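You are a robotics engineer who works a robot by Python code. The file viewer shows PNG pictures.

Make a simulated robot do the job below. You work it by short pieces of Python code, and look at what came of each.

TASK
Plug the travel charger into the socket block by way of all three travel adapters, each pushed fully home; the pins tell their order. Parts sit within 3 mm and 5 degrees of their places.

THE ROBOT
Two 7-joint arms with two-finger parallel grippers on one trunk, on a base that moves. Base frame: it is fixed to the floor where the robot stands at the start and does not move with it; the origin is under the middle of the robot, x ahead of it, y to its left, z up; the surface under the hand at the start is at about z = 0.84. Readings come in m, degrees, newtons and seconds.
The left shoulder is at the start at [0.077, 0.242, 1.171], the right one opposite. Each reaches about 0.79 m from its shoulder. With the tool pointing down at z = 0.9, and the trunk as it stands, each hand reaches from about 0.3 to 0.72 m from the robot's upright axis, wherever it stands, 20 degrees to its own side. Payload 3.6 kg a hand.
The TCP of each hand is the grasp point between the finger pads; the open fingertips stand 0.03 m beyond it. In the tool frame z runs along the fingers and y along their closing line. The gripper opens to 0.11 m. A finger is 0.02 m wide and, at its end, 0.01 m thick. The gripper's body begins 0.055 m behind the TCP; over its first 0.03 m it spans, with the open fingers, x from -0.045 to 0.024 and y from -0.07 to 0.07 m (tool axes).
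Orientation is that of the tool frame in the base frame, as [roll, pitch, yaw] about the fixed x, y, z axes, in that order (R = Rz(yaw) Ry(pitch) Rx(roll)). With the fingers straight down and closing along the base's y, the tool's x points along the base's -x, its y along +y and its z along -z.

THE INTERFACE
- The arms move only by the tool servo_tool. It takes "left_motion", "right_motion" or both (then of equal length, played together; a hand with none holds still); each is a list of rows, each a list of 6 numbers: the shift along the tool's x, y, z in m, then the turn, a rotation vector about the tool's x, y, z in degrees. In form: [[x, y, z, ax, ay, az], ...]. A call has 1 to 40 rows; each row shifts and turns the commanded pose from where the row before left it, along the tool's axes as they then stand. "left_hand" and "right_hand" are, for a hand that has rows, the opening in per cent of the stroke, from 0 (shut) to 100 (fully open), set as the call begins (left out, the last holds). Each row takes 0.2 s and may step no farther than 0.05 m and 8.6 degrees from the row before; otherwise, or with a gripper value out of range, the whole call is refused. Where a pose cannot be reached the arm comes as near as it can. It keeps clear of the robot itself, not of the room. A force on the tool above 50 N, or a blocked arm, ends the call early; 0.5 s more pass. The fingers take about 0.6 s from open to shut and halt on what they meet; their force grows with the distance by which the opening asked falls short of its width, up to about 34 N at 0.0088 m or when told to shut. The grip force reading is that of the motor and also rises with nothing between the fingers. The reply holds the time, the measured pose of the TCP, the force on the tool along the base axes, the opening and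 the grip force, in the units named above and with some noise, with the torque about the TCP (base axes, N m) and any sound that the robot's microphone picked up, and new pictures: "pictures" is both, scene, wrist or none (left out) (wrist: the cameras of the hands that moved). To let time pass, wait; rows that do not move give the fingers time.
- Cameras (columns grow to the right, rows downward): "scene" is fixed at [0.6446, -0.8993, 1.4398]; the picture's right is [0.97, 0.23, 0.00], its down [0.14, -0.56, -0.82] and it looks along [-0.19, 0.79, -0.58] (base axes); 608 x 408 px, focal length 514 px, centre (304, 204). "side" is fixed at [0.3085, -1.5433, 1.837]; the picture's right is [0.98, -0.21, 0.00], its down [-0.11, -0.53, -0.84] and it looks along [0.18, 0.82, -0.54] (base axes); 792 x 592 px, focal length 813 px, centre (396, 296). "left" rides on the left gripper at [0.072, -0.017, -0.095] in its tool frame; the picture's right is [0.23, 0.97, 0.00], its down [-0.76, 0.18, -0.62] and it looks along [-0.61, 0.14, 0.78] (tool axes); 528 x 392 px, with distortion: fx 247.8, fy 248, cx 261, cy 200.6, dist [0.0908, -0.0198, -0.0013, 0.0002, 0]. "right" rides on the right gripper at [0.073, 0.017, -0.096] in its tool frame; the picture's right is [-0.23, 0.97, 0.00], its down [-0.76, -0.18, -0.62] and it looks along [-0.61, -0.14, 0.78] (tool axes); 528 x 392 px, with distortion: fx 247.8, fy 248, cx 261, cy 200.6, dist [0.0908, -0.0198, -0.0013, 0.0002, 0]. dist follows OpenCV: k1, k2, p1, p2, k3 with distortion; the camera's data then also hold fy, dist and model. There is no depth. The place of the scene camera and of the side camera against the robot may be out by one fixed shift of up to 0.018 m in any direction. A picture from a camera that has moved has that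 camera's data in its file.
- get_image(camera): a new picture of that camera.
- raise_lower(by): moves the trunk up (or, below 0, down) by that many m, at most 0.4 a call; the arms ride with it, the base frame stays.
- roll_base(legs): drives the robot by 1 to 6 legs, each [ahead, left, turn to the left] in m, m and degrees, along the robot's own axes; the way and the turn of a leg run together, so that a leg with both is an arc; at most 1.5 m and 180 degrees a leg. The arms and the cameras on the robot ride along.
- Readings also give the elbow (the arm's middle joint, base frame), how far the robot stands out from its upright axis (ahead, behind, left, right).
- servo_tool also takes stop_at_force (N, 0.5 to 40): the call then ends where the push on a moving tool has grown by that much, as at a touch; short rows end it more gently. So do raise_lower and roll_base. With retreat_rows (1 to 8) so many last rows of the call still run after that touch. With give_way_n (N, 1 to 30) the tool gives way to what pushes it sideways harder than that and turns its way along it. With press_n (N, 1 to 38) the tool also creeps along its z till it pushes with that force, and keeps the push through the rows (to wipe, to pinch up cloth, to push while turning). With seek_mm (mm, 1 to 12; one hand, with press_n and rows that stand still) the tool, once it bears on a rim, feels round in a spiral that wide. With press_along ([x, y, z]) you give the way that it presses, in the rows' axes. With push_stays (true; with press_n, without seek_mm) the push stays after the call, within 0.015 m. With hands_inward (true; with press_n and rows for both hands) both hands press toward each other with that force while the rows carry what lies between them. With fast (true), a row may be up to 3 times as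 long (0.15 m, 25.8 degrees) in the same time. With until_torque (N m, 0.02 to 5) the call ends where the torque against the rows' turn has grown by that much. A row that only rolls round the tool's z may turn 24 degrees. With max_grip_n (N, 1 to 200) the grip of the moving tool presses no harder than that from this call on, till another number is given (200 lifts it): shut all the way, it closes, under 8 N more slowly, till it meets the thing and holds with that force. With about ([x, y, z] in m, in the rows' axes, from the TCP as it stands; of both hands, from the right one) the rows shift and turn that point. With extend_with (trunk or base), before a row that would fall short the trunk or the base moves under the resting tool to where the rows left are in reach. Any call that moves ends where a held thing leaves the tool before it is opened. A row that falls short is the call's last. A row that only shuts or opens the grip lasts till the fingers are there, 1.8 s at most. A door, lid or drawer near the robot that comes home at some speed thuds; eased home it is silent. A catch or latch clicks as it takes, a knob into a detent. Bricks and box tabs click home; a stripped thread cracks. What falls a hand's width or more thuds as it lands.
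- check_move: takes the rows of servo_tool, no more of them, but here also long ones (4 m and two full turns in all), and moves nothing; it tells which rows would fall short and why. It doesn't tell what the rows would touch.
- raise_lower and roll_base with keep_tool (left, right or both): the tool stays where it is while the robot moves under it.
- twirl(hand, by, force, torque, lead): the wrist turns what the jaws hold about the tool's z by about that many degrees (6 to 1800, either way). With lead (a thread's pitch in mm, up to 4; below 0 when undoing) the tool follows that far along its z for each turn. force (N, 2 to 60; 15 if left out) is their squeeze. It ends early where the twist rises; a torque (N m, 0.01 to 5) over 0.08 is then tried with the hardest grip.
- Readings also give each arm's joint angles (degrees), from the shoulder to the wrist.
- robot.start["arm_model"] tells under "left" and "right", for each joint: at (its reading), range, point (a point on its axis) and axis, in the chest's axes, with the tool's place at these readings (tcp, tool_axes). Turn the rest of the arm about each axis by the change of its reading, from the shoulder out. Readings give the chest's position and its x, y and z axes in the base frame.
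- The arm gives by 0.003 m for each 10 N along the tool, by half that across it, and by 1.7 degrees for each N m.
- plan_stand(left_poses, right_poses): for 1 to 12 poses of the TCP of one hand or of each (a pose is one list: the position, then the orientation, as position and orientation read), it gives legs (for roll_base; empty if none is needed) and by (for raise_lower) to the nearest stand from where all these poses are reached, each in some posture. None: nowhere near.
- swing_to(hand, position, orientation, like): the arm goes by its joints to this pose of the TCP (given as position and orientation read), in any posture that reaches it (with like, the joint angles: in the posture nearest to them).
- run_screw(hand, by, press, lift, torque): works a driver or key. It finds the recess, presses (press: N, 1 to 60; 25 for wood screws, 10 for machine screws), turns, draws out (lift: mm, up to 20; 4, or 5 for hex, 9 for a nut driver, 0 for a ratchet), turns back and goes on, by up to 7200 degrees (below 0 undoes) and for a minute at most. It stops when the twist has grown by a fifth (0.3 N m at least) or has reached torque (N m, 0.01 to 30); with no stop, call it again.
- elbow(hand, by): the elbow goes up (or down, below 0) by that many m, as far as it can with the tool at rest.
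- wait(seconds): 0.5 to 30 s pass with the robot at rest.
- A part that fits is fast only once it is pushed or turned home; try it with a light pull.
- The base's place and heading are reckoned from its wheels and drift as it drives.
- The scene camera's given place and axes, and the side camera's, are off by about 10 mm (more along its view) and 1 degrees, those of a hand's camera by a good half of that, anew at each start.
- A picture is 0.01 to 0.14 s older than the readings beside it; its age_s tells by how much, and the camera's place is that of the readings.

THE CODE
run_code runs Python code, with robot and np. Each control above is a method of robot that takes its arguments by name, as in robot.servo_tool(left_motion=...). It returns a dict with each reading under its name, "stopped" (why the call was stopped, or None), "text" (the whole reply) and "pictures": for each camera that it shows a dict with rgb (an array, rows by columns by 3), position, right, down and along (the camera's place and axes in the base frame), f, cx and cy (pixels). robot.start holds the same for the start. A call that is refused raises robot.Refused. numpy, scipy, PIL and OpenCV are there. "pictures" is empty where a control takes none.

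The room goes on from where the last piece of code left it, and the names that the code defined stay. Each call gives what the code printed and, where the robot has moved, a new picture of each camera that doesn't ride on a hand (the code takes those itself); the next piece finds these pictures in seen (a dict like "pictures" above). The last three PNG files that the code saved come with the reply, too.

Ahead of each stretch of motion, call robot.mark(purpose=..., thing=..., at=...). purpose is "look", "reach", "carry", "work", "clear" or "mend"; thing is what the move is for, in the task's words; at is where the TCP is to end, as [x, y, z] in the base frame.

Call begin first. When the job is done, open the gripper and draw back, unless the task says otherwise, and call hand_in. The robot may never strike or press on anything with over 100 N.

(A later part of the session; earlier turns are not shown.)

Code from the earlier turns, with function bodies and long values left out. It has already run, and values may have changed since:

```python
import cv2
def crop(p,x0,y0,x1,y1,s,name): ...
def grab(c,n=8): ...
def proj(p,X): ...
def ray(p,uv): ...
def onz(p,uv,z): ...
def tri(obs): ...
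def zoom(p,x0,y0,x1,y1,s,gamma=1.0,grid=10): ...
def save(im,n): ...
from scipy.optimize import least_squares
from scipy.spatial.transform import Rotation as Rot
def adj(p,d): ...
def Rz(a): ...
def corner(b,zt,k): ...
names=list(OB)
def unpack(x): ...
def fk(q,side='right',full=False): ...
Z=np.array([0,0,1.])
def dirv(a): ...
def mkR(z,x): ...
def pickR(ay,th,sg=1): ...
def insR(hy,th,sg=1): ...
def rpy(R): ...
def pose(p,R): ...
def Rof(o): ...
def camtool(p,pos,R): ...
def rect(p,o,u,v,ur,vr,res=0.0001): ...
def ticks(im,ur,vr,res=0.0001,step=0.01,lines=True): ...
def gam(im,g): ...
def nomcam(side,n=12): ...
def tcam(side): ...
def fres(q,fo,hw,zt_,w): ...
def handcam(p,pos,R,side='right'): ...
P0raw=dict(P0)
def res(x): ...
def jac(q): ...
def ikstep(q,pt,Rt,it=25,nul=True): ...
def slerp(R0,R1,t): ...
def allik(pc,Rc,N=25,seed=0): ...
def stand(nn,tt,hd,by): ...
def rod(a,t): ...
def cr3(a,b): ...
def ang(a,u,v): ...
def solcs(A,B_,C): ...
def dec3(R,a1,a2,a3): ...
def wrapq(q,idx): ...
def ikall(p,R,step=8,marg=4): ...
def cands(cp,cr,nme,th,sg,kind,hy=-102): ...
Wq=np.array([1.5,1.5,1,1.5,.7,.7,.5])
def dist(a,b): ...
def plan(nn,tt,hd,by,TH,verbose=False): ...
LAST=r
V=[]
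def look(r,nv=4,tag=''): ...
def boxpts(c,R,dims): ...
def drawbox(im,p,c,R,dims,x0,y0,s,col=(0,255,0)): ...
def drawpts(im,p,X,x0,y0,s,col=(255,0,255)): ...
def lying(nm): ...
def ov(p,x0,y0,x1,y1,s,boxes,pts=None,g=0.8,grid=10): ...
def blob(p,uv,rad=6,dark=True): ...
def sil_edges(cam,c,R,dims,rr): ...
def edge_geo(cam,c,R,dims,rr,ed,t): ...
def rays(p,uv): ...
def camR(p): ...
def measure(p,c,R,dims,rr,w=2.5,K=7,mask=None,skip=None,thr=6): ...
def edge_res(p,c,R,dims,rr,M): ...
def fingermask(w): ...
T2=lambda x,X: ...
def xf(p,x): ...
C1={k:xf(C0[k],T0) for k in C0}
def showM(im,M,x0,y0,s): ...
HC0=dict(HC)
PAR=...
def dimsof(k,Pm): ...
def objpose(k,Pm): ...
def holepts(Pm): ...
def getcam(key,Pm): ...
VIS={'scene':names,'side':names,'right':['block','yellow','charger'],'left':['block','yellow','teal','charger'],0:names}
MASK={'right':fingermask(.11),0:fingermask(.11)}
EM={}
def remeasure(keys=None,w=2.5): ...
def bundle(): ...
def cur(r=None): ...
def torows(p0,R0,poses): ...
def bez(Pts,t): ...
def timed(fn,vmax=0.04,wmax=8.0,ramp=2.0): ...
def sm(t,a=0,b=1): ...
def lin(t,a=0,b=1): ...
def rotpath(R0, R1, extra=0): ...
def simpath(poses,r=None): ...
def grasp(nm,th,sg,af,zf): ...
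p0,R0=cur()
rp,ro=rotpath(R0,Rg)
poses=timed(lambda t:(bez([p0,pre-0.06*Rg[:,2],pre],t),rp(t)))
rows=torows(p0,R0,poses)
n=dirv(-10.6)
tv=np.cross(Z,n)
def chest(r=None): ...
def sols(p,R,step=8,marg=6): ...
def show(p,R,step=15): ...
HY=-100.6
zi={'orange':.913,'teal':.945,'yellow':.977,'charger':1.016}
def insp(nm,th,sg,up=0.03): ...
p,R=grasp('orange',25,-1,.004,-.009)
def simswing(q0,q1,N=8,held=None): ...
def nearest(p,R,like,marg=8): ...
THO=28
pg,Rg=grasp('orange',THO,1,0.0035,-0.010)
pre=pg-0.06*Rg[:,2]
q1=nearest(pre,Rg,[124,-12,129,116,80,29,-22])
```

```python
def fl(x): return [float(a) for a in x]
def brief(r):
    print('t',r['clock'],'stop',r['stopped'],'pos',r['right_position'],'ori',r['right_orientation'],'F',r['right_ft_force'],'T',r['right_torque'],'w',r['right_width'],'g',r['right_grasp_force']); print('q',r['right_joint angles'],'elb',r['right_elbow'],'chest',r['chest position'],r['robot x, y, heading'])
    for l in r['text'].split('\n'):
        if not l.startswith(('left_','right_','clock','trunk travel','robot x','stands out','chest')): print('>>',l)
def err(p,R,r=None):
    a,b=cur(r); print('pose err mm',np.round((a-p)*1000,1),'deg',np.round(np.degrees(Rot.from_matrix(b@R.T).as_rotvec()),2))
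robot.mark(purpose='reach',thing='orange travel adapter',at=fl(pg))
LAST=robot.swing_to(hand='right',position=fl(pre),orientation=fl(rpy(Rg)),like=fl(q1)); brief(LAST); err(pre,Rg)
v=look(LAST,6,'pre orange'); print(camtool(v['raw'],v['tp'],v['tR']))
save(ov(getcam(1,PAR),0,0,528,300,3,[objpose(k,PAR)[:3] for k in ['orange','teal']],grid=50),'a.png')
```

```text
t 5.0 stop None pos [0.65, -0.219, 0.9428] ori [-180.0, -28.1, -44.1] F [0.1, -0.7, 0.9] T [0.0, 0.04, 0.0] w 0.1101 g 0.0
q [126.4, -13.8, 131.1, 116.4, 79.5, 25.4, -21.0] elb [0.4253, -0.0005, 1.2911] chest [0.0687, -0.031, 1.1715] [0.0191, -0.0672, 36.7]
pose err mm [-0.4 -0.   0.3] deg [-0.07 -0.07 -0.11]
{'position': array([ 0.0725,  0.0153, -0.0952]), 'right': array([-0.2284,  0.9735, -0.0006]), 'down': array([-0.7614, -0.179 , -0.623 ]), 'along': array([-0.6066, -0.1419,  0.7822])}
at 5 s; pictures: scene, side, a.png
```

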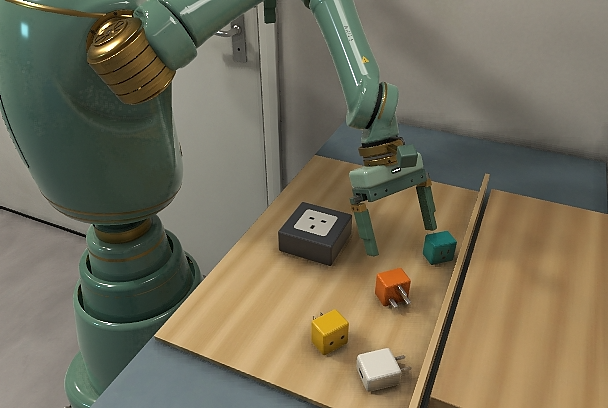

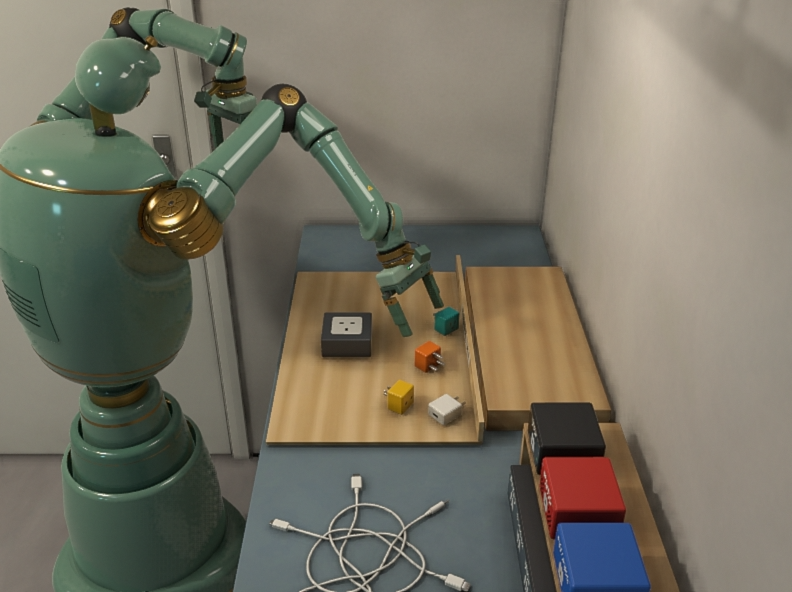

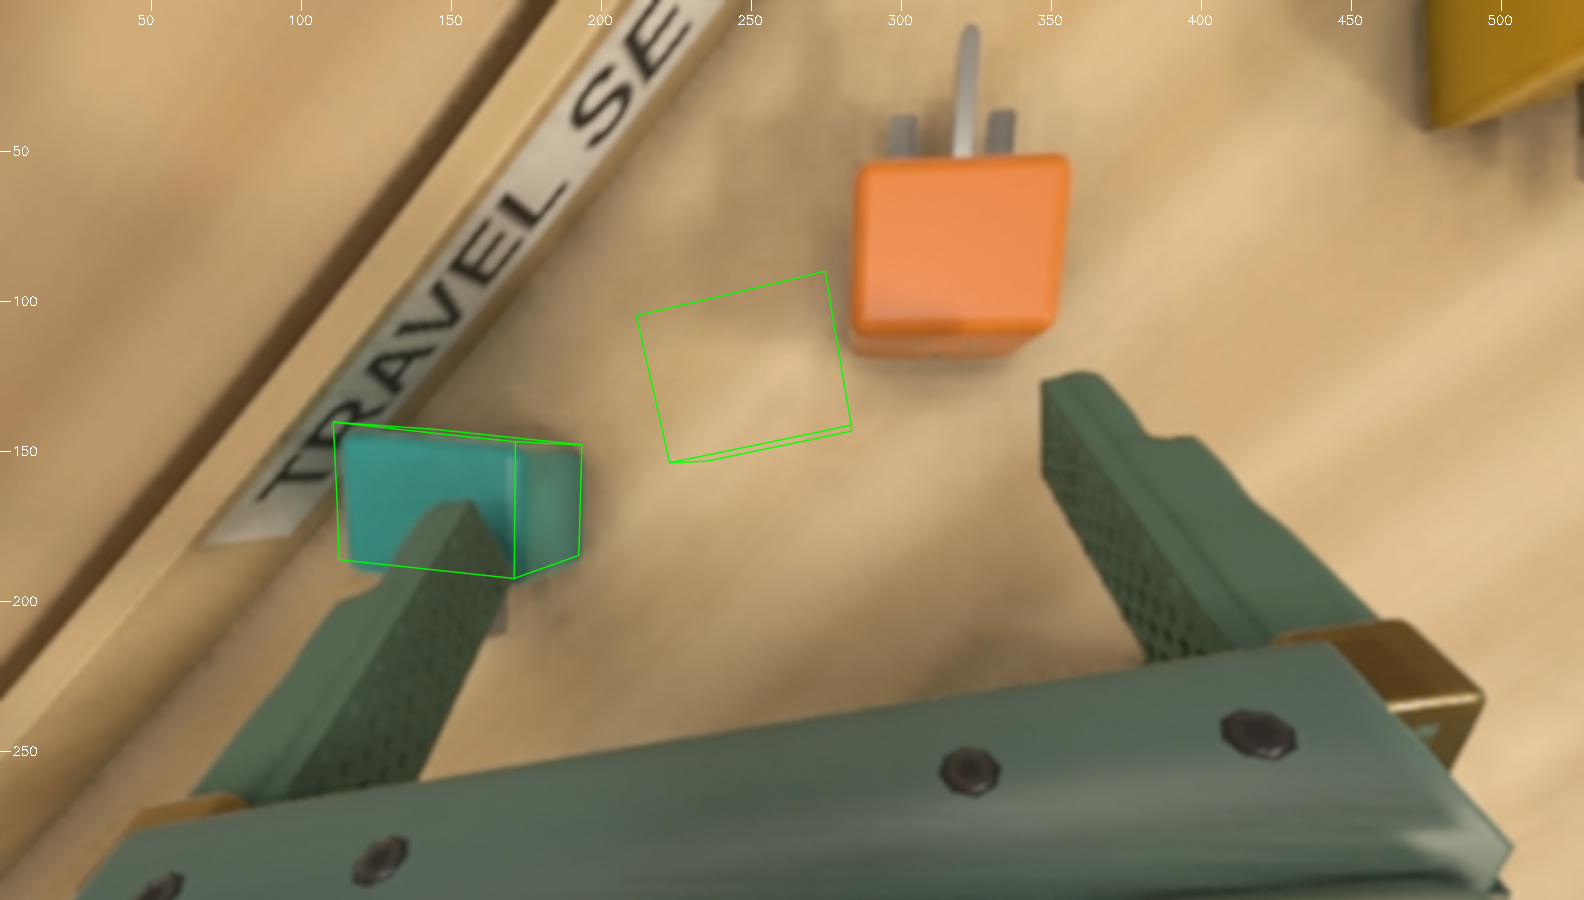

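```python
S1={c:grab(c) for c in('scene','side')}
d=np.abs(S1['scene']['avg']-P0raw['scene']['avg']*S1['scene']['avg'][340:400,440:600].mean()/P0raw['scene']['avg'][340:400,440:600].mean()).mean(2)
save(cv2.resize(np.clip(d[185:405,260:490]*5,0,255).astype(np.uint8),None,fx=4,fy=4),'b.png')
names.append('orange2')
X=onz(getcam(1,PAR),(319,80),PAR['zt'][0]+.042); PAR['orange2']=np.array([X[0],X[1],-54.])
for c in('scene','side'): C1[c+'2']=dict(C1[c],avg=S1[c]['avg'],rgb=S1[c]['rgb'])
def getcam(key,Pm):
    if isinstance(key,str): return adj(C1[key],Pm[key.rstrip('0123456789')])
    vv=V[key]; h=adj(HC0['right'],Pm['he']); d=Pm.get(('v',key),np.zeros(6)); R=Rot.from_rotvec(d[3:]).as_matrix()@vv['tR']; q=dict(vv); q['position']=vv['tp']+d[:3]+R@h['position']
    for k in['right','down','along']: q[k]=R@h[k]
    return q
base5=['block','yellow','orange','teal','charger']
VIS['scene']=VIS['side']=VIS[0]=base5
VIS['scene2']=['orange2'];VIS['side2']=['orange2'];VIS[1]=['orange2','teal','yellow'];MASK[1]=fingermask(.11)
remeasure(['scene2','side2',1],w=6); SD=bundle(); remeasure(); SD=bundle()
for k in PAR: print(k,PAR[k],SD[k])
cv=getcam(1,PAR); im=ov(cv,90,0,528,230,4,[objpose(k,PAR)[:3] for k in VIS[1]],grid=50)
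for k in VIS[1]: showM(im,EM[1,k],90,0,4)
save(im,'a.png')
```

```text
rms 0.33565772965973273 995
rms 0.313725143050053 994
he [-0.0003 -0.0002 -0.0002 -0.0012  0.0032 -0.001 ] [0.0003 0.0003 0.001  0.0014 0.0024 0.0019]
fing [0.0096 0.0304] [0.0001 0.0009]
scene [-0.0038  0.0041  0.0022 -0.0038 -0.003  -0.0005] [0.0029 0.0026 0.0028 0.0031 0.0037 0.0024]
side [-0.001   0.0048 -0.0008 -0.0008 -0.0005  0.0001] [0.0054 0.0051 0.0049 0.0029 0.0038 0.0026]
left [-0.0003 -0.001  -0.0004 -0.0017  0.0006  0.0011] [0.0016 0.0015 0.0016 0.0031 0.0032 0.0025]
right [-0.0003 -0.0002  0.      0.0005  0.0007  0.0013] [0.0015 0.0015 0.0014 0.0032 0.0037 0.0029]
zt [0.8523] [0.0016]
dA [0.0321 0.0425 0.0427 0.0027] [0.0003 0.0003 0.0005 0.0005]
dC [0.0463 0.0422 0.026  0.0023] [0.0005 0.0009 0.0007 0.0009]
dB [0.0984 0.0976 0.0447 0.0025] [0.0005 0.0007 0.0009 0.0008]
holes [-0.0002  0.0071  0.0111  0.0221  0.0009] [0.0002 0.0003 0.0001 0.0002 0.0005]
block [  0.5109  -0.1911 -10.477 ] [0.0006 0.0007 0.2597]
yellow [  0.5797  -0.4018 136.9575] [0.0007 0.0008 0.8856]
orange [  0.6767  -0.2454 -43.8816] [0.0008 0.0006 1.0506]
teal [  0.7215  -0.1786 120.2927] [0.0009 0.0007 0.5589]
charger [ 0.6535 -0.4406 29.8414] [0.0008 0.001  0.7746]
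('v', 0) [-0.0002  0.0005  0.      0.0002  0.0007  0.0007] [0.0006 0.0006 0.0006 0.0018 0.0018 0.0016]
orange2 [  0.6553  -0.2912 -56.347 ] [0.0007 0.0007 0.6149]
('v', 1) [ 0.0003 -0.0004  0.     -0.0001 -0.0008 -0.001 ] [0.0006 0.0006 0.0006 0.0019 0.0019 0.0017]
at 5 s; pictures: b.png, a.png
```

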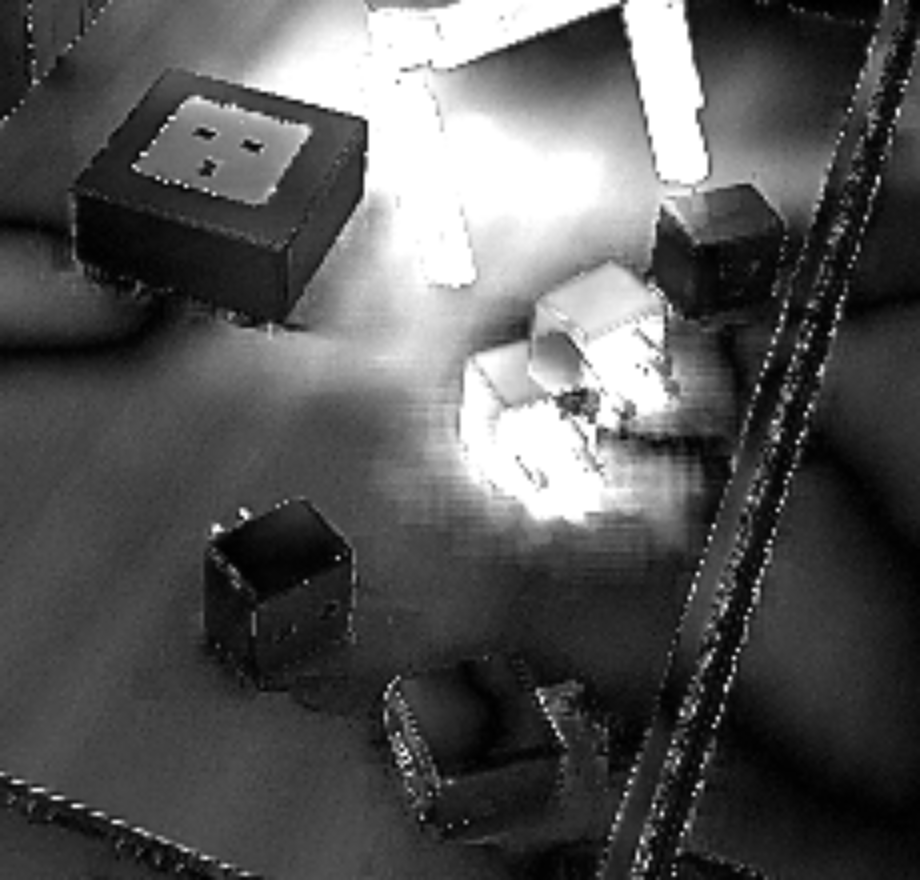

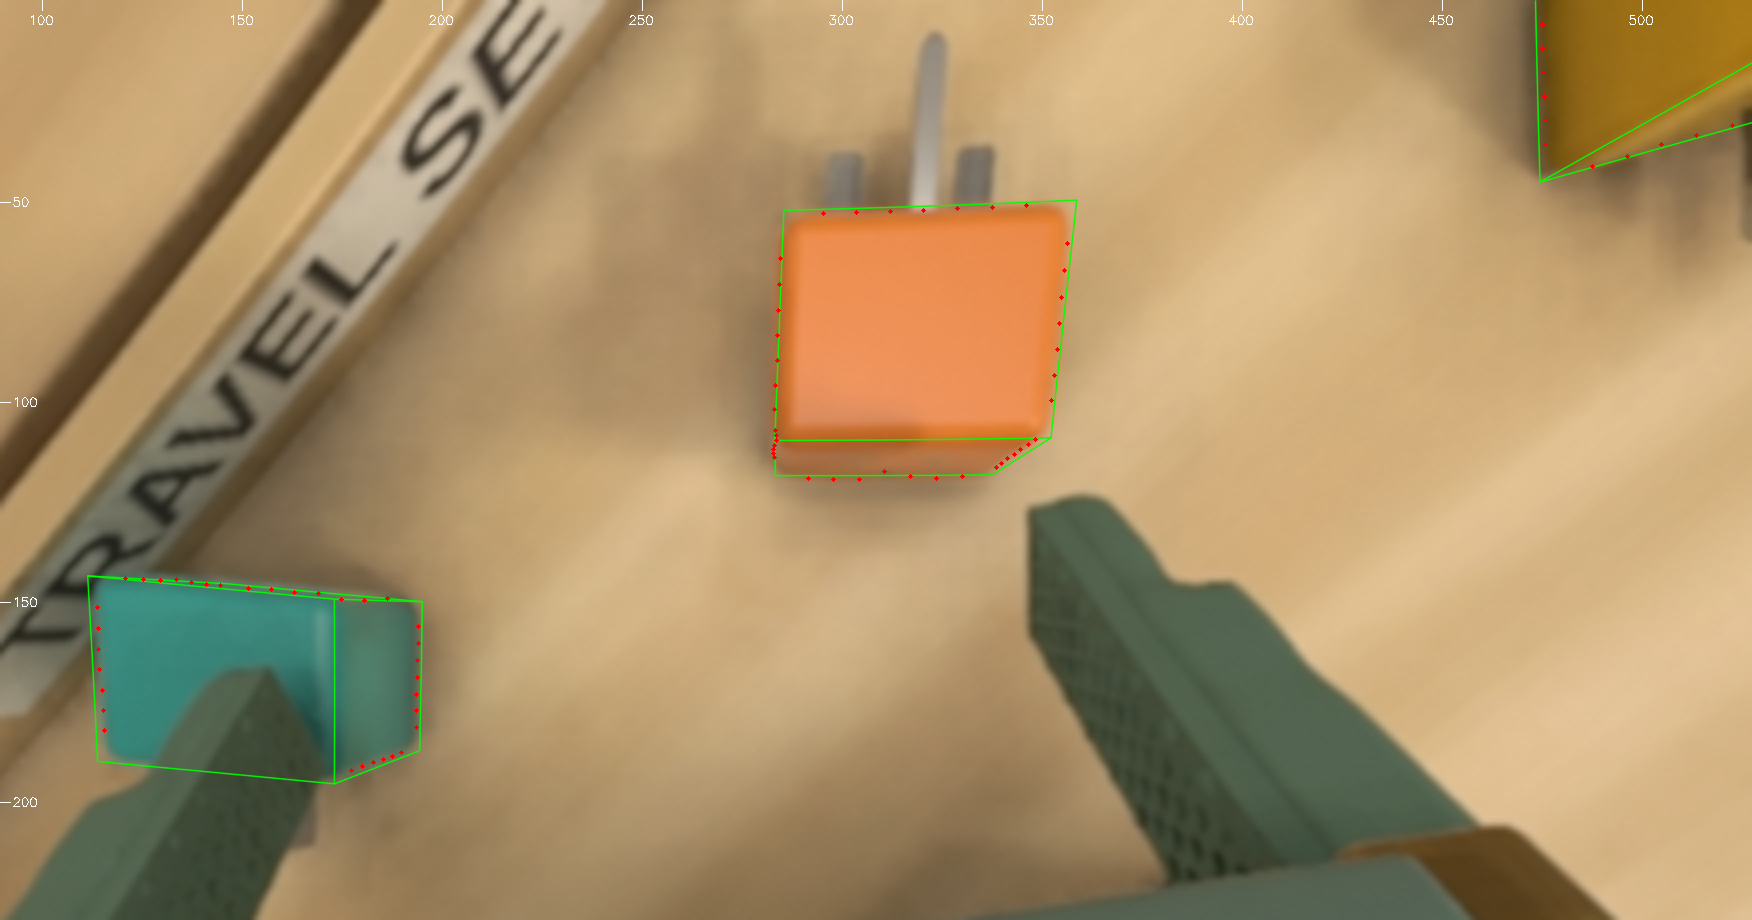

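```python
def handpts(w):
    P_=[]
    for sy in(-1,1):
        for z in np.linspace(-0.05,0.030,17):
            th=0.009 if z>0.004 else 0.0148
            P_+=[[x,sy*(w/2+t),z] for x in(-.0097,0,.0097) for t in(0,th)]
    F_=np.array(P_)
    Bd=[[x,y,z] for x in(-.024,0,.024) for y in np.linspace(-.07,.07,9) for z in(-.055,-.085,-.11)]+[[-.047,y,z] for y in(-.03,0,.03) for z in(-.07,-.09,-.12)]
    Bd+=[[x,y,z] for x in(.062,.08,.103) for y in(0,.02,.04) for z in(-.088,-.105,-.127)]
    Bd+=[[.045*np.cos(a),.045*np.sin(a),z] for a in np.linspace(0,6.28,12) for z in(-.12,-.15,-.19,-.22)]
    return F_,np.array(Bd)
def sdf(X,c,R,d):
    q=np.abs((X-c)@R)-np.array(d)/2; return np.linalg.norm(np.maximum(q,0),axis=1)+np.minimum(q.max(1),0)
# rail from the close view
cv=getcam(1,PAR); z0=PAR['zt'][0]
ra=[onz(cv,uv,z0) for uv in[(100,186),(180,95),(245,20)]]; print('rail foot',[round(x@n,4) for x in ra])
for h in(.045,.05): print(h,[round(onz(cv,uv,z0+h)@n,4) for uv in[(20,215),(100,125),(203,2)]],[round(onz(getcam('scene',PAR),uv,z0+h)@n,4) for uv in[(484.7,172.7),(457.5,260)]])
print(tri([(getcam('scene',PAR),(484.7,172.7)),(getcam('side',PAR),(455.7,254.3))]),np.r_[PAR['teal'][:2],0]@n)
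RAILN=0.7795
def world(objs):
    W={k:objpose(k,PAR)[:3] for k in objs}; z0=PAR['zt'][0]
    W['board']=(np.array([.7,-.2,z0-.1]),Rz(-10.6),[.62,1.4,.2]); W['rail']=((RAILN+.004)*n-0.095*tv+Z*(z0+.025),Rz(-10.6),[.008,.58,.05]); W['deck']=((RAILN+.13)*n-0.095*tv+Z*(z0+.02),Rz(-10.6),[.24,.5,.04])
    return W
def clear(poses,ws,W,extra=None):
    best={}
    for i,(p,R) in enumerate(poses):
        F_,Bd=handpts(ws[i] if hasattr(ws,'__len__') else ws); G={'fing':F_,'body':Bd}
        if extra is not None: G['held']=extra
        for g,X in G.items():
            for k,b in W.items():
                d=sdf(p+X@R.T,*b).min()
                if d<best.get((g,k),(9,))[0]: best[g,k]=(d,i)
    print({k:(round(float(d)*1000,1),i) for k,(d,i) in best.items() if d<0.04})
pg,Rg=grasp('orange2',THO,1,0.0035,-0.010); p0,R0=cur(); rp,ro=rotpath(R0,Rg)
poses=timed(lambda t:(bez([p0,pg-0.075*Rg[:,2],pg-0.06*Rg[:,2],pg],t),rp(sm(t,0,.6))),vmax=0.016,wmax=5)
rows=torows(p0,R0,poses); print(len(rows),pg); ws=np.interp(np.arange(len(rows)),[0,2],[.1,.072])
clear(poses,ws,world(['block','yellow','orange2','teal','charger'])); clear(poses,.072,world(['orange2'])); simpath(poses); print(robot.check_move(right_motion=rows)['text'])
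```

```text
rail foot [np.float64(0.7746), np.float64(0.7737), np.float64(0.7713)]
0.045 [np.float64(0.7818), np.float64(0.7798), np.float64(0.7764)] [np.float64(0.7763), np.float64(0.7786)]
0.05 [np.float64(0.7788), np.float64(0.7769), np.float64(0.7735)] [np.float64(0.7767), np.float64(0.7789)]
(array([0.7982, 0.0444, 0.8991]), [array([ 0.1, -0.4]), array([-0. ,  0.2])]) 0.7420074945847049
9 [ 0.6494 -0.2824  0.8902]
{('fing', 'orange2'): (14.5, 5), ('fing', 'teal'): (18.8, 0), ('fing', 'board'): (6.8, 8)}
{('fing', 'orange2'): (14.5, 5), ('fing', 'board'): (6.8, 8)}
2 [124. -15. 126. 118.  78.  31. -18.] 0.0 [0.42 0.   1.28]
5 [116. -11. 124. 115.  81.  33. -15.] 0.0 [ 0.45 -0.    1.24]
8 [109. -10. 121. 111.  87.  36. -19.] 0.0 [ 0.46 -0.    1.21]
every row is in reach
at 5 s; pictures: scene, side
```

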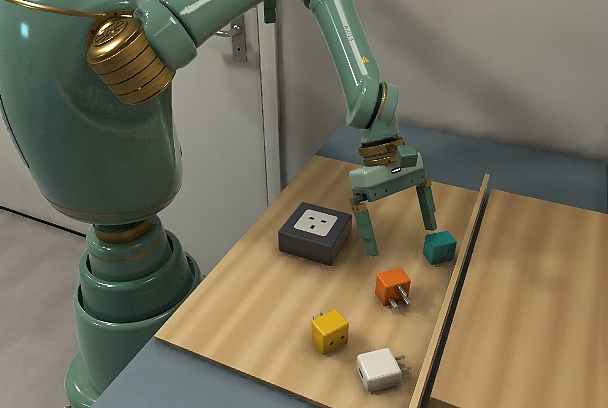

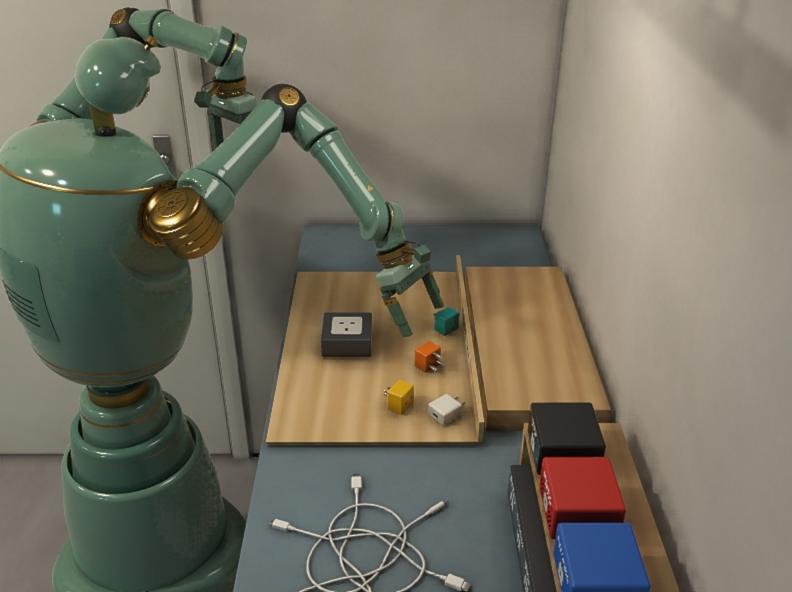

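```python
def go(poses,start=None,hand=None,**kw):
    global LAST,CMD
    p0,R0=start or cur(); rows=torows(p0,R0,poses)
    if hand is not None: kw['right_hand']=hand
    LAST=robot.servo_tool(right_motion=rows,**kw); CMD=poses[-1]; brief(LAST); err(*CMD); return LAST
robot.mark(purpose='reach',thing='orange travel adapter',at=fl(pg))
go(poses,hand=65)
v=look(LAST,6,'at orange'); k=len(V)-1; print(camtool(v['raw'],v['tp'],v['tR']))
save(ov(getcam(k,PAR),0,0,528,300,3,[objpose(o,PAR)[:3] for o in ['orange2','teal']],grid=50),'a.png')
```

```text
t 7.3 stop None pos [0.6495, -0.2829, 0.889] ori [179.9, -27.9, -56.3] F [-0.3, -0.3, -1.2] T [0.0, 0.01, -0.01] w 0.0719 g 0.0
q [117.4, -3.6, 130.5, 111.1, 86.2, 23.1, -18.1] elb [0.4736, -0.0323, 1.2516] chest [0.0677, -0.0307, 1.1726] [0.0191, -0.0672, 36.7]
>> right joints allow a turn about the tool's z of: [190.0, -360.0]
pose err mm [ 0.1 -0.5 -1.2] deg [0.03 0.13 0.  ]
{'position': array([ 0.0732,  0.0162, -0.0968]), 'right': array([-0.2255,  0.9743,  0.0029]), 'down': array([-0.7624, -0.1744, -0.623 ]), 'along': array([-0.6065, -0.1428,  0.7822])}
at 7 s; pictures: scene, side, a.png
```

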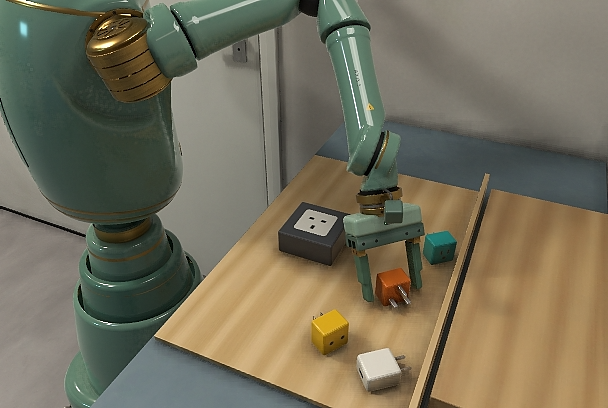

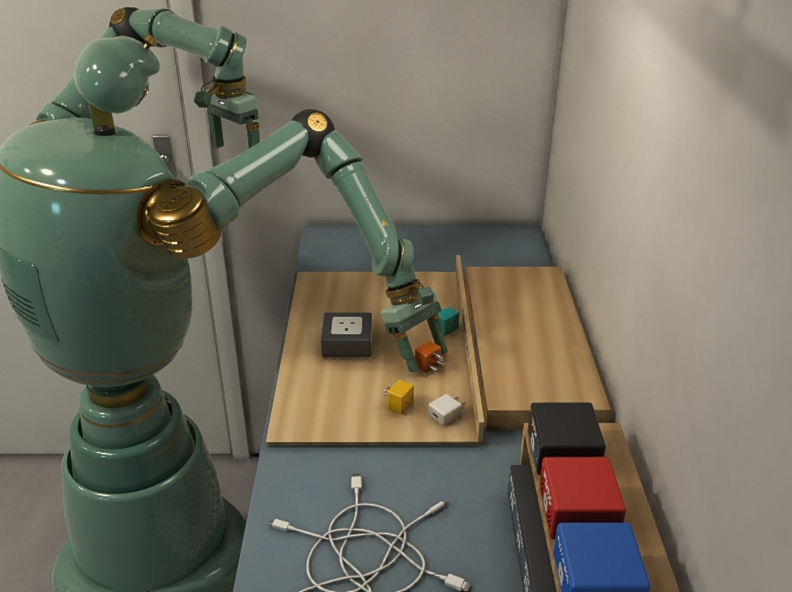

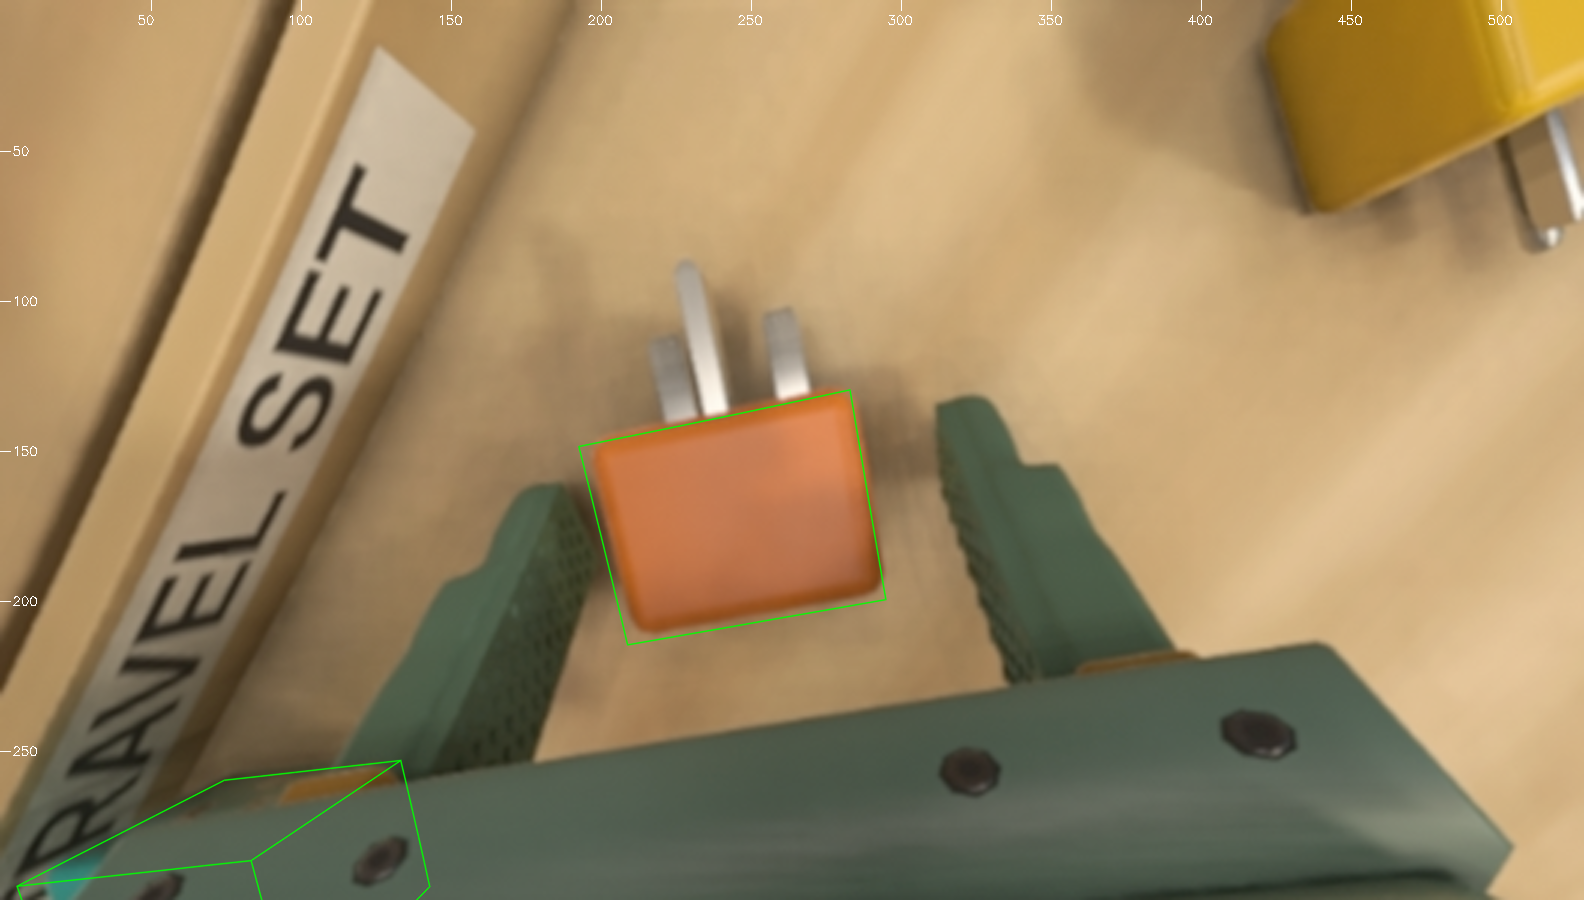

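```python
LAST=robot.servo_tool(right_motion=[[0,0,0,0,0,0]],right_hand=0); brief(LAST); err(*CMD)
v=look(LAST,6,'hold orange'); k=len(V)-1; print(camtool(v['raw'],v['tp'],v['tR']))
print(V[2]['raw'],V[3]['raw'],sep='\n')
save(ov(getcam(k,PAR),150,60,350,250,6,[objpose(o,PAR)[:3] for o in ['orange2']],grid=10),'a.png')
```

```text
t 8.2 stop None pos [0.6493, -0.2831, 0.8885] ori [179.9, -27.9, -56.3] F [0.2, -0.1, 0.0] T [0.01, -0.01, 0.0] w 0.0433 g 34.5
q [117.2, -3.6, 130.5, 111.0, 86.2, 23.2, -18.1] elb [0.4743, -0.035, 1.2517] chest [0.0676, -0.0308, 1.1726] [0.0191, -0.0672, 36.7]
>> right joints allow a turn about the tool's z of: [190.0, -360.0]
pose err mm [-0.1 -0.7 -1.7] deg [0.03 0.13 0.  ]
{'position': array([ 0.0732,  0.0161, -0.0968]), 'right': array([-0.2251,  0.9743,  0.002 ]), 'down': array([-0.7624, -0.1748, -0.6231]), 'along': array([-0.6067, -0.1418,  0.7822])}
{'position': array([ 0.6469, -0.3079,  1.0088]), 'right': array([-0.9208, -0.3753, -0.1066]), 'down': array([-0.3895,  0.9004,  0.1936]), 'along': array([ 0.0234,  0.2198, -0.9753])}
{'position': array([ 0.6468, -0.3081,  1.0083]), 'right': array([-0.9209, -0.3752, -0.1056]), 'down': array([-0.3892,  0.9006,  0.1936]), 'along': array([ 0.0225,  0.2194, -0.9754])}
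at 8 s; pictures: scene, side, a.png
```

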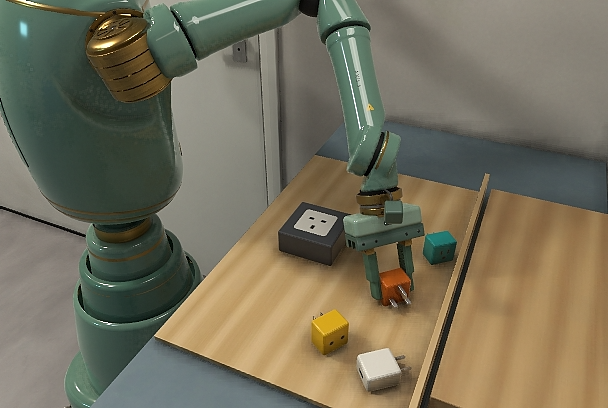

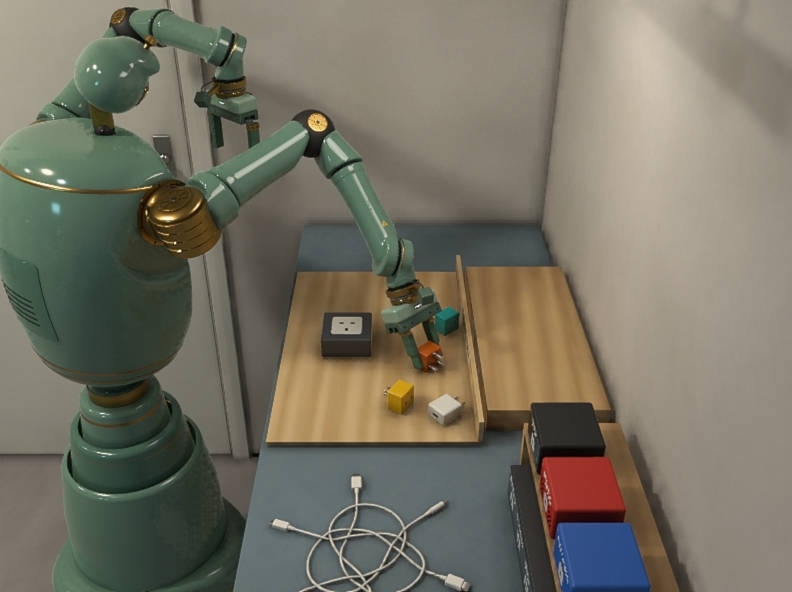

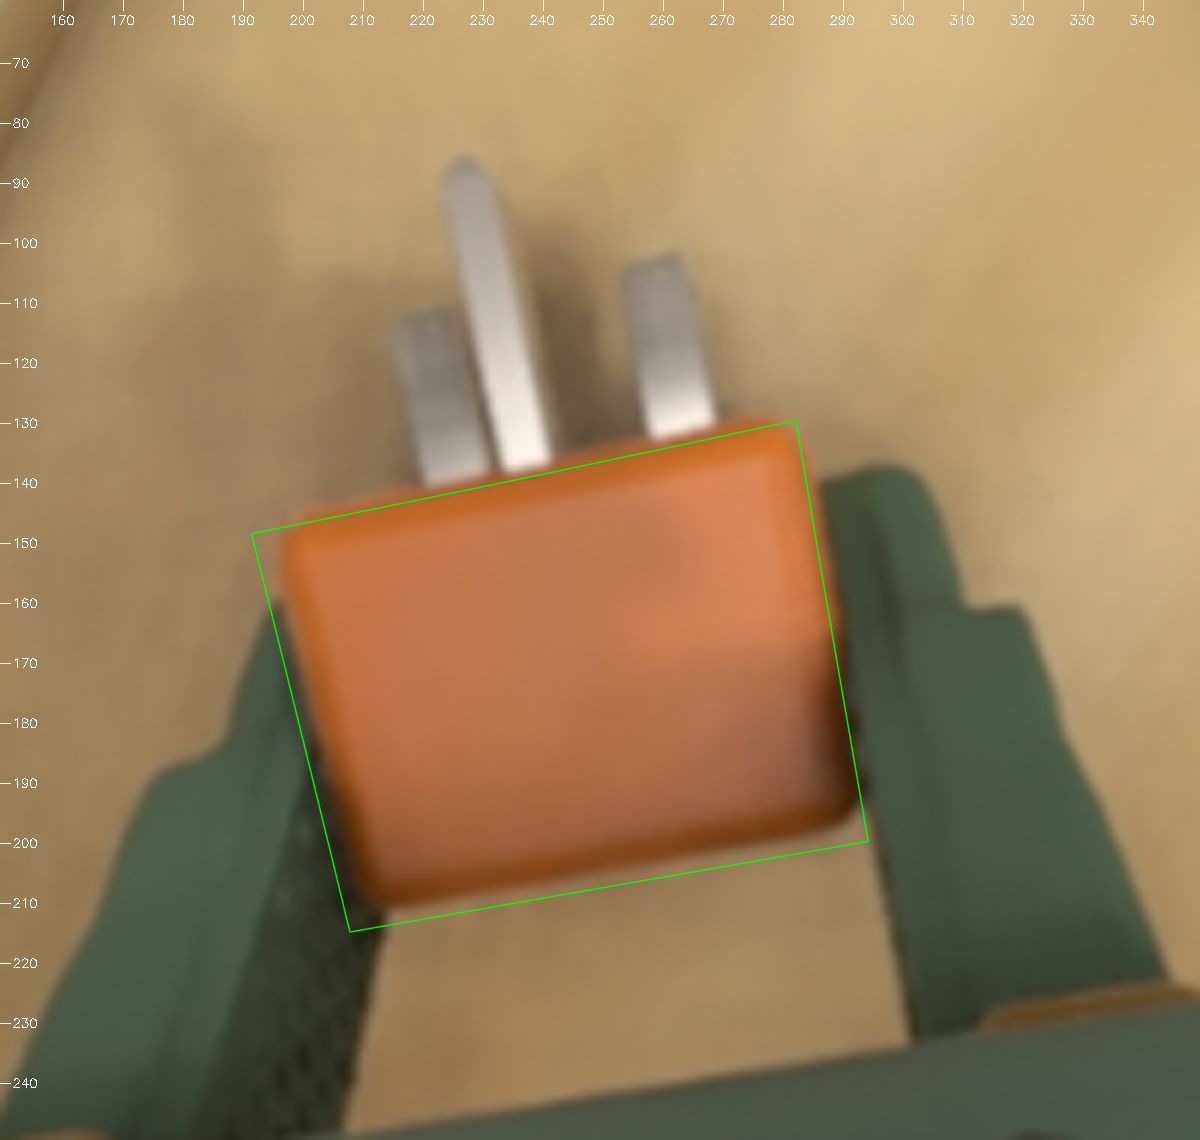

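```python
# nominal camera transform, from all readings
def rawtcp(v):
    return v['raw']
NOMp=np.array([0.073,0.017,-0.096]); NOMR=Rot.from_matrix([v['tR'].T@camR(v['raw']) for v in V]).mean().as_matrix()
for v in V:
    v.setdefault('rp',v['tp']);v.setdefault('rR',v['tR']); U,_,Vt=np.linalg.svd(camR(v['raw'])); v['cR']=U@Vt@NOMR.T; v['cp']=v['raw']['position']-v['cR']@NOMp
    print(v['tag'],np.round((v['cp']-v['rp'])*1000,1),np.round(np.degrees(Rot.from_matrix(v['cR']@v['rR'].T).as_rotvec()),2))
VIS[2]=['orange2','yellow'];MASK[2]=fingermask(.072)
remeasure([2],w=4)
for mode in 'rc':
    for v in V: v['tp'],v['tR']=v[mode+'p'],v[mode+'R']
    SD=bundle()
    for k in PAR:
        if k not in('scene','side','left','right'): print('  ',k,PAR[k],SD[k])
h=adj(HC0['right'],PAR['he'])
for w,uv in[(.1101,(347,126.2)),(.0719,(312,134.5)),(.0433,(286,139.5))]: print(w,proj(h,[.0096,w/2,PAR['fing'][1]]),uv)
```

```text
after roll [ 0.6  0.9 -0.7] [ 0.07 -0.    0.01]
pre orange [ 1.2  1.2 -1. ] [-0.01  0.02 -0.16]
at orange [0.7 0.7 0.8] [ 0.01 -0.08  0.09]
hold orange [0.7 0.6 0.8] [-0.01 -0.02  0.08]
rms 0.3184878393198304 1039
   he [-0.0003 -0.0002 -0.0003 -0.0014  0.0038 -0.0011] [0.0003 0.0002 0.0009 0.0014 0.0023 0.0019]
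   fing [0.0096 0.0304] [0.0001 0.0009]
   zt [0.8516] [0.0014]
   dA [0.0325 0.0426 0.043  0.0031] [0.0003 0.0003 0.0005 0.0005]
   dC [0.0464 0.0423 0.0262 0.0023] [0.0005 0.0009 0.0007 0.0009]
   dB [0.0985 0.0978 0.0449 0.0025] [0.0005 0.0007 0.0009 0.0008]
   holes [-0.0002  0.0071  0.0111  0.0222  0.0009] [0.0002 0.0003 0.0001 0.0002 0.0005]
   block [  0.5108  -0.1911 -10.4907] [0.0006 0.0006 0.2586]
   yellow [  0.5796  -0.4021 136.905 ] [0.0006 0.0007 0.8428]
   orange [  0.6768  -0.2456 -43.8777] [0.0006 0.0006 1.0506]
   teal [  0.7217  -0.1787 120.4315] [0.0007 0.0006 0.5643]
   charger [ 0.6535 -0.4411 29.8256] [0.0007 0.0008 0.7734]
   ('v', 0) [-0.0002  0.0004 -0.      0.0003  0.0007  0.0004] [0.0006 0.0006 0.0006 0.0017 0.0018 0.0016]
   orange2 [  0.6553  -0.2916 -56.2223] [0.0005 0.0005 0.3634]
   ('v', 1) [ 0.0003 -0.0006 -0.0002  0.0001 -0.0007 -0.0011] [0.0005 0.0005 0.0005 0.0019 0.0019 0.0017]
   ('v', 2) [ 0.0001  0.0004  0.0003 -0.0004  0.0001  0.0005] [0.0005 0.0005 0.0006 0.002  0.002  0.0019]
rms 0.31773405629023393 1039
   he [-0.0003 -0.0003 -0.0006 -0.0014  0.004  -0.0014] [0.0003 0.0002 0.0009 0.0014 0.0023 0.0018]
   fing [0.0096 0.0301] [0.0001 0.0009]
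   zt [0.8512] [0.0014]
   dA [0.0327 0.0429 0.0432 0.0035] [0.0003 0.0003 0.0005 0.0005]
   dC [0.0464 0.0424 0.0262 0.0023] [0.0005 0.0009 0.0007 0.0009]
   dB [0.0986 0.0979 0.045  0.0025] [0.0005 0.0007 0.0009 0.0008]
   holes [-0.0002  0.0071  0.0111  0.0222  0.0009] [0.0002 0.0003 0.0001 0.0002 0.0005]
   block [  0.5115  -0.1901 -10.4893] [0.0006 0.0006 0.258 ]
   yellow [  0.5803  -0.4011 136.9825] [0.0006 0.0007 0.8407]
   orange [  0.6776  -0.2446 -43.8957] [0.0006 0.0006 1.0541]
   teal [  0.7225  -0.1776 120.5116] [0.0007 0.0006 0.5806]
   charger [ 0.6542 -0.44   29.8722] [0.0007 0.0008 0.7728]
   ('v', 0) [-0.0002  0.0002  0.0001 -0.      0.0005 -0.    ] [0.0006 0.0006 0.0006 0.0017 0.0018 0.0016]
   orange2 [  0.656   -0.2905 -56.1515] [0.0005 0.0005 0.3636]
   ('v', 1) [ 0.0001 -0.0008  0.0002 -0.0002 -0.0006 -0.0003] [0.0005 0.0005 0.0005 0.0019 0.0019 0.0017]
   ('v', 2) [ 0.0001  0.0006 -0.0003 -0.0005  0.0003  0.0002] [0.0005 0.0005 0.0006 0.002  0.002  0.0018]
0.1101 [[346.8561 126.4177]] (347, 126.2)
0.0719 [[310.7782 134.2767]] (312, 134.5)
0.0433 [[284.9594 139.7812]] (286, 139.5)
at 8 s; pictures: none, as the robot has not moved
```

```python
def setpose(v):
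    v['rp'],v['rR']=v.get('rp',v['tp']),v.get('rR',v['tR']); U,_,Vt=np.linalg.svd(camR(v['raw'])); v['cR']=U@Vt@NOMR.T; v['cp']=v['raw']['position']-v['cR']@NOMp
    v['tp']=v['rp']+0.5*(v['cp']-v['rp']-np.array([.0008,.0009,0])); v['tR']=slerp(v['rR'],v['cR'],0.5)
for v in V: setpose(v)
SD=bundle()
def look2(tag,nv=6):
    v=look(LAST,nv,tag); setpose(v); v['w']=LAST['right_width']; return len(V)-1
def toolcam(k):
    return dict(adj(HC0['right'],PAR['he']),avg=V[k]['avg'],rgb=V[k]['rgb'])
def inhand(k,c0,R0,d,pins=(),prior=(.003,.001,.001,.005,.005,.02),w=3):
    # c0,R0: guess in the tool frame; priors along the part's a,b,up
    cam=toolcam(k); x=np.zeros(6)
    po=lambda x:(c0+R0@x[:3],R0@Rot.from_rotvec(x[3:]).as_matrix())
    for it in range(2):
        M=measure(cam,*po(x),d[:3],d[3],w=w,K=9,mask=fingermask(0.2))
        def f(x):
            c,R=po(x); r=[np.sign(e)*np.sqrt(np.log1p((e/.5)**2))*.7 for e in edge_res(cam,c,R,d[:3],d[3],M)]
            for X,uv in pins: r.append((proj(cam,c+R@X)[0]-uv)/1.)
            return np.concatenate(r+[x/prior])
        x=least_squares(f,x,x_scale=[.001]*3+[.01]*3).x
    print('inhand delta mm',np.round(x[:3]*1000,2),'deg',np.round(np.degrees(x[3:]),2)); return po(x)+(M,)
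c,R,d,rr=objpose('orange2',PAR); cv=getcam(3,PAR); tp=V[3]['tp']+PAR['v',2][:3];tR=V[3]['tR']
hc,hR,M=inhand(3,tR.T@(c-tp),tR.T@R,PAR['dA']); print(hc,hR,np.degrees(np.arctan2(hR[2,0],hR[0,0])))
# pins
for nm,obs in {'E':[(1,(323.6,8.3)),(2,(228.2,87))],'L':[(1,(300.8,37.8)),(2,(221,112.3))],'N':[(1,(333.8,36.3)),(2,(259.2,103.3))]}.items():
    X,e=tri([(getcam(k,PAR),uv) for k,uv in obs]); print(nm,R.T@(X-c)*1000,e)
PINS={'orange':np.array([[.0163+.0227,0,.0148],[.0163+.0177,.0111,-.0074],[.0163+.0177,-.0111,-.0074]])}
im=ov(toolcam(3),150,60,350,250,6,[(hc,hR,d)],hc+PINS['orange']@hR.T); showM(im,M,150,60,6); save(im,'a.png')
def seatR(hy): h=dirv(hy); return np.c_[-Z,np.cross(h,-Z),h]
def tcpfor(cw,Rw,hc,hR): R=Rw@hR.T; return cw-R@hc,R
hp=holepts(PAR); sock=np.mean(list(hp.values()),0); HY=PAR['block'][2]-90; print(sock,HY)
Rs=seatR(HY); ph,Rh=tcpfor(sock+Z*(.0163+.0227+.018),Rs,hc,hR); print(ph,rpy(Rh))
p0,R0=cur(); c0=p0+R0@hc; c1=ph+Rh@hc; rp,ro=rotpath(R0,Rh); print(ro)
def fn(t):
    R=rp(lin(t,.1,.97)); return bez([c0,c0+Z*.13,c1+Z*.06,c1],t)-R@hc,R
poses=timed(fn,vmax=.03,wmax=7.5); rows=torows(p0,R0,poses); print(len(rows))
def heldpts(hc,hR,d,pins): return np.array(list(boxpts(hc,hR,d).values())+list(hc+pins@hR.T))
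clear(poses,.043,world(['block','yellow','teal','charger']),heldpts(hc,hR,d,PINS['orange'])); simpath(poses); print(robot.check_move(right_motion=rows)['text'])
```

```text
rms 0.31735805285800933 1039
inhand delta mm [ 0.17 -0.04  0.49] deg [ 0.   -0.01  0.14]
[ 0.0023 -0.0001  0.0186] [[ 0.8838 -0.0034  0.4679]
 [-0.0046 -1.      0.0014]
 [ 0.4679 -0.0034 -0.8838]] 27.898734537677626
E [38.5419  0.0192 18.3505] [array([0. , 0.2]), array([-0.2, -0.2])]
L [33.7353 11.0489 -6.4187] [array([0.2, 0.4]), array([-0.5, -0.4])]
N [ 33.6428 -10.9352  -5.7281] [array([0.1, 0.2]), array([-0.3, -0.2])]
[ 0.5106 -0.1913  0.8973] -100.49856752746875
[ 0.5078 -0.2064  0.965 ] [ 179.4392   62.1001 -100.9112]
57.4788466236073
17
{('fing', 'board'): (13.4, 0), ('held', 'block'): (18.9, 16), ('held', 'board'): (7.5, 0)}
2 [121.  -8. 122. 116.  81.  37. -20.] 0.0 [ 0.45 -0.02  1.27]
5 [133.  -5. 118. 125.  77.  57. -28.] 0.0 [ 0.44 -0.05  1.33]
8 [139.   0. 114. 131.  69.  78. -33.] 0.0 [ 0.44 -0.09  1.36]
11 [140.  10. 115. 134.  59.  96. -39.] 0.0 [ 0.47 -0.14  1.36]
14 [138.  26. 121. 131.  49. 108. -42.] 0.0 [ 0.5  -0.21  1.33]
16 [136.  32. 125. 128.  46. 110. -42.] 0.0 [ 0.51 -0.23  1.31]
every row is in reach
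at 8 s; pictures: scene, side, a.png
```

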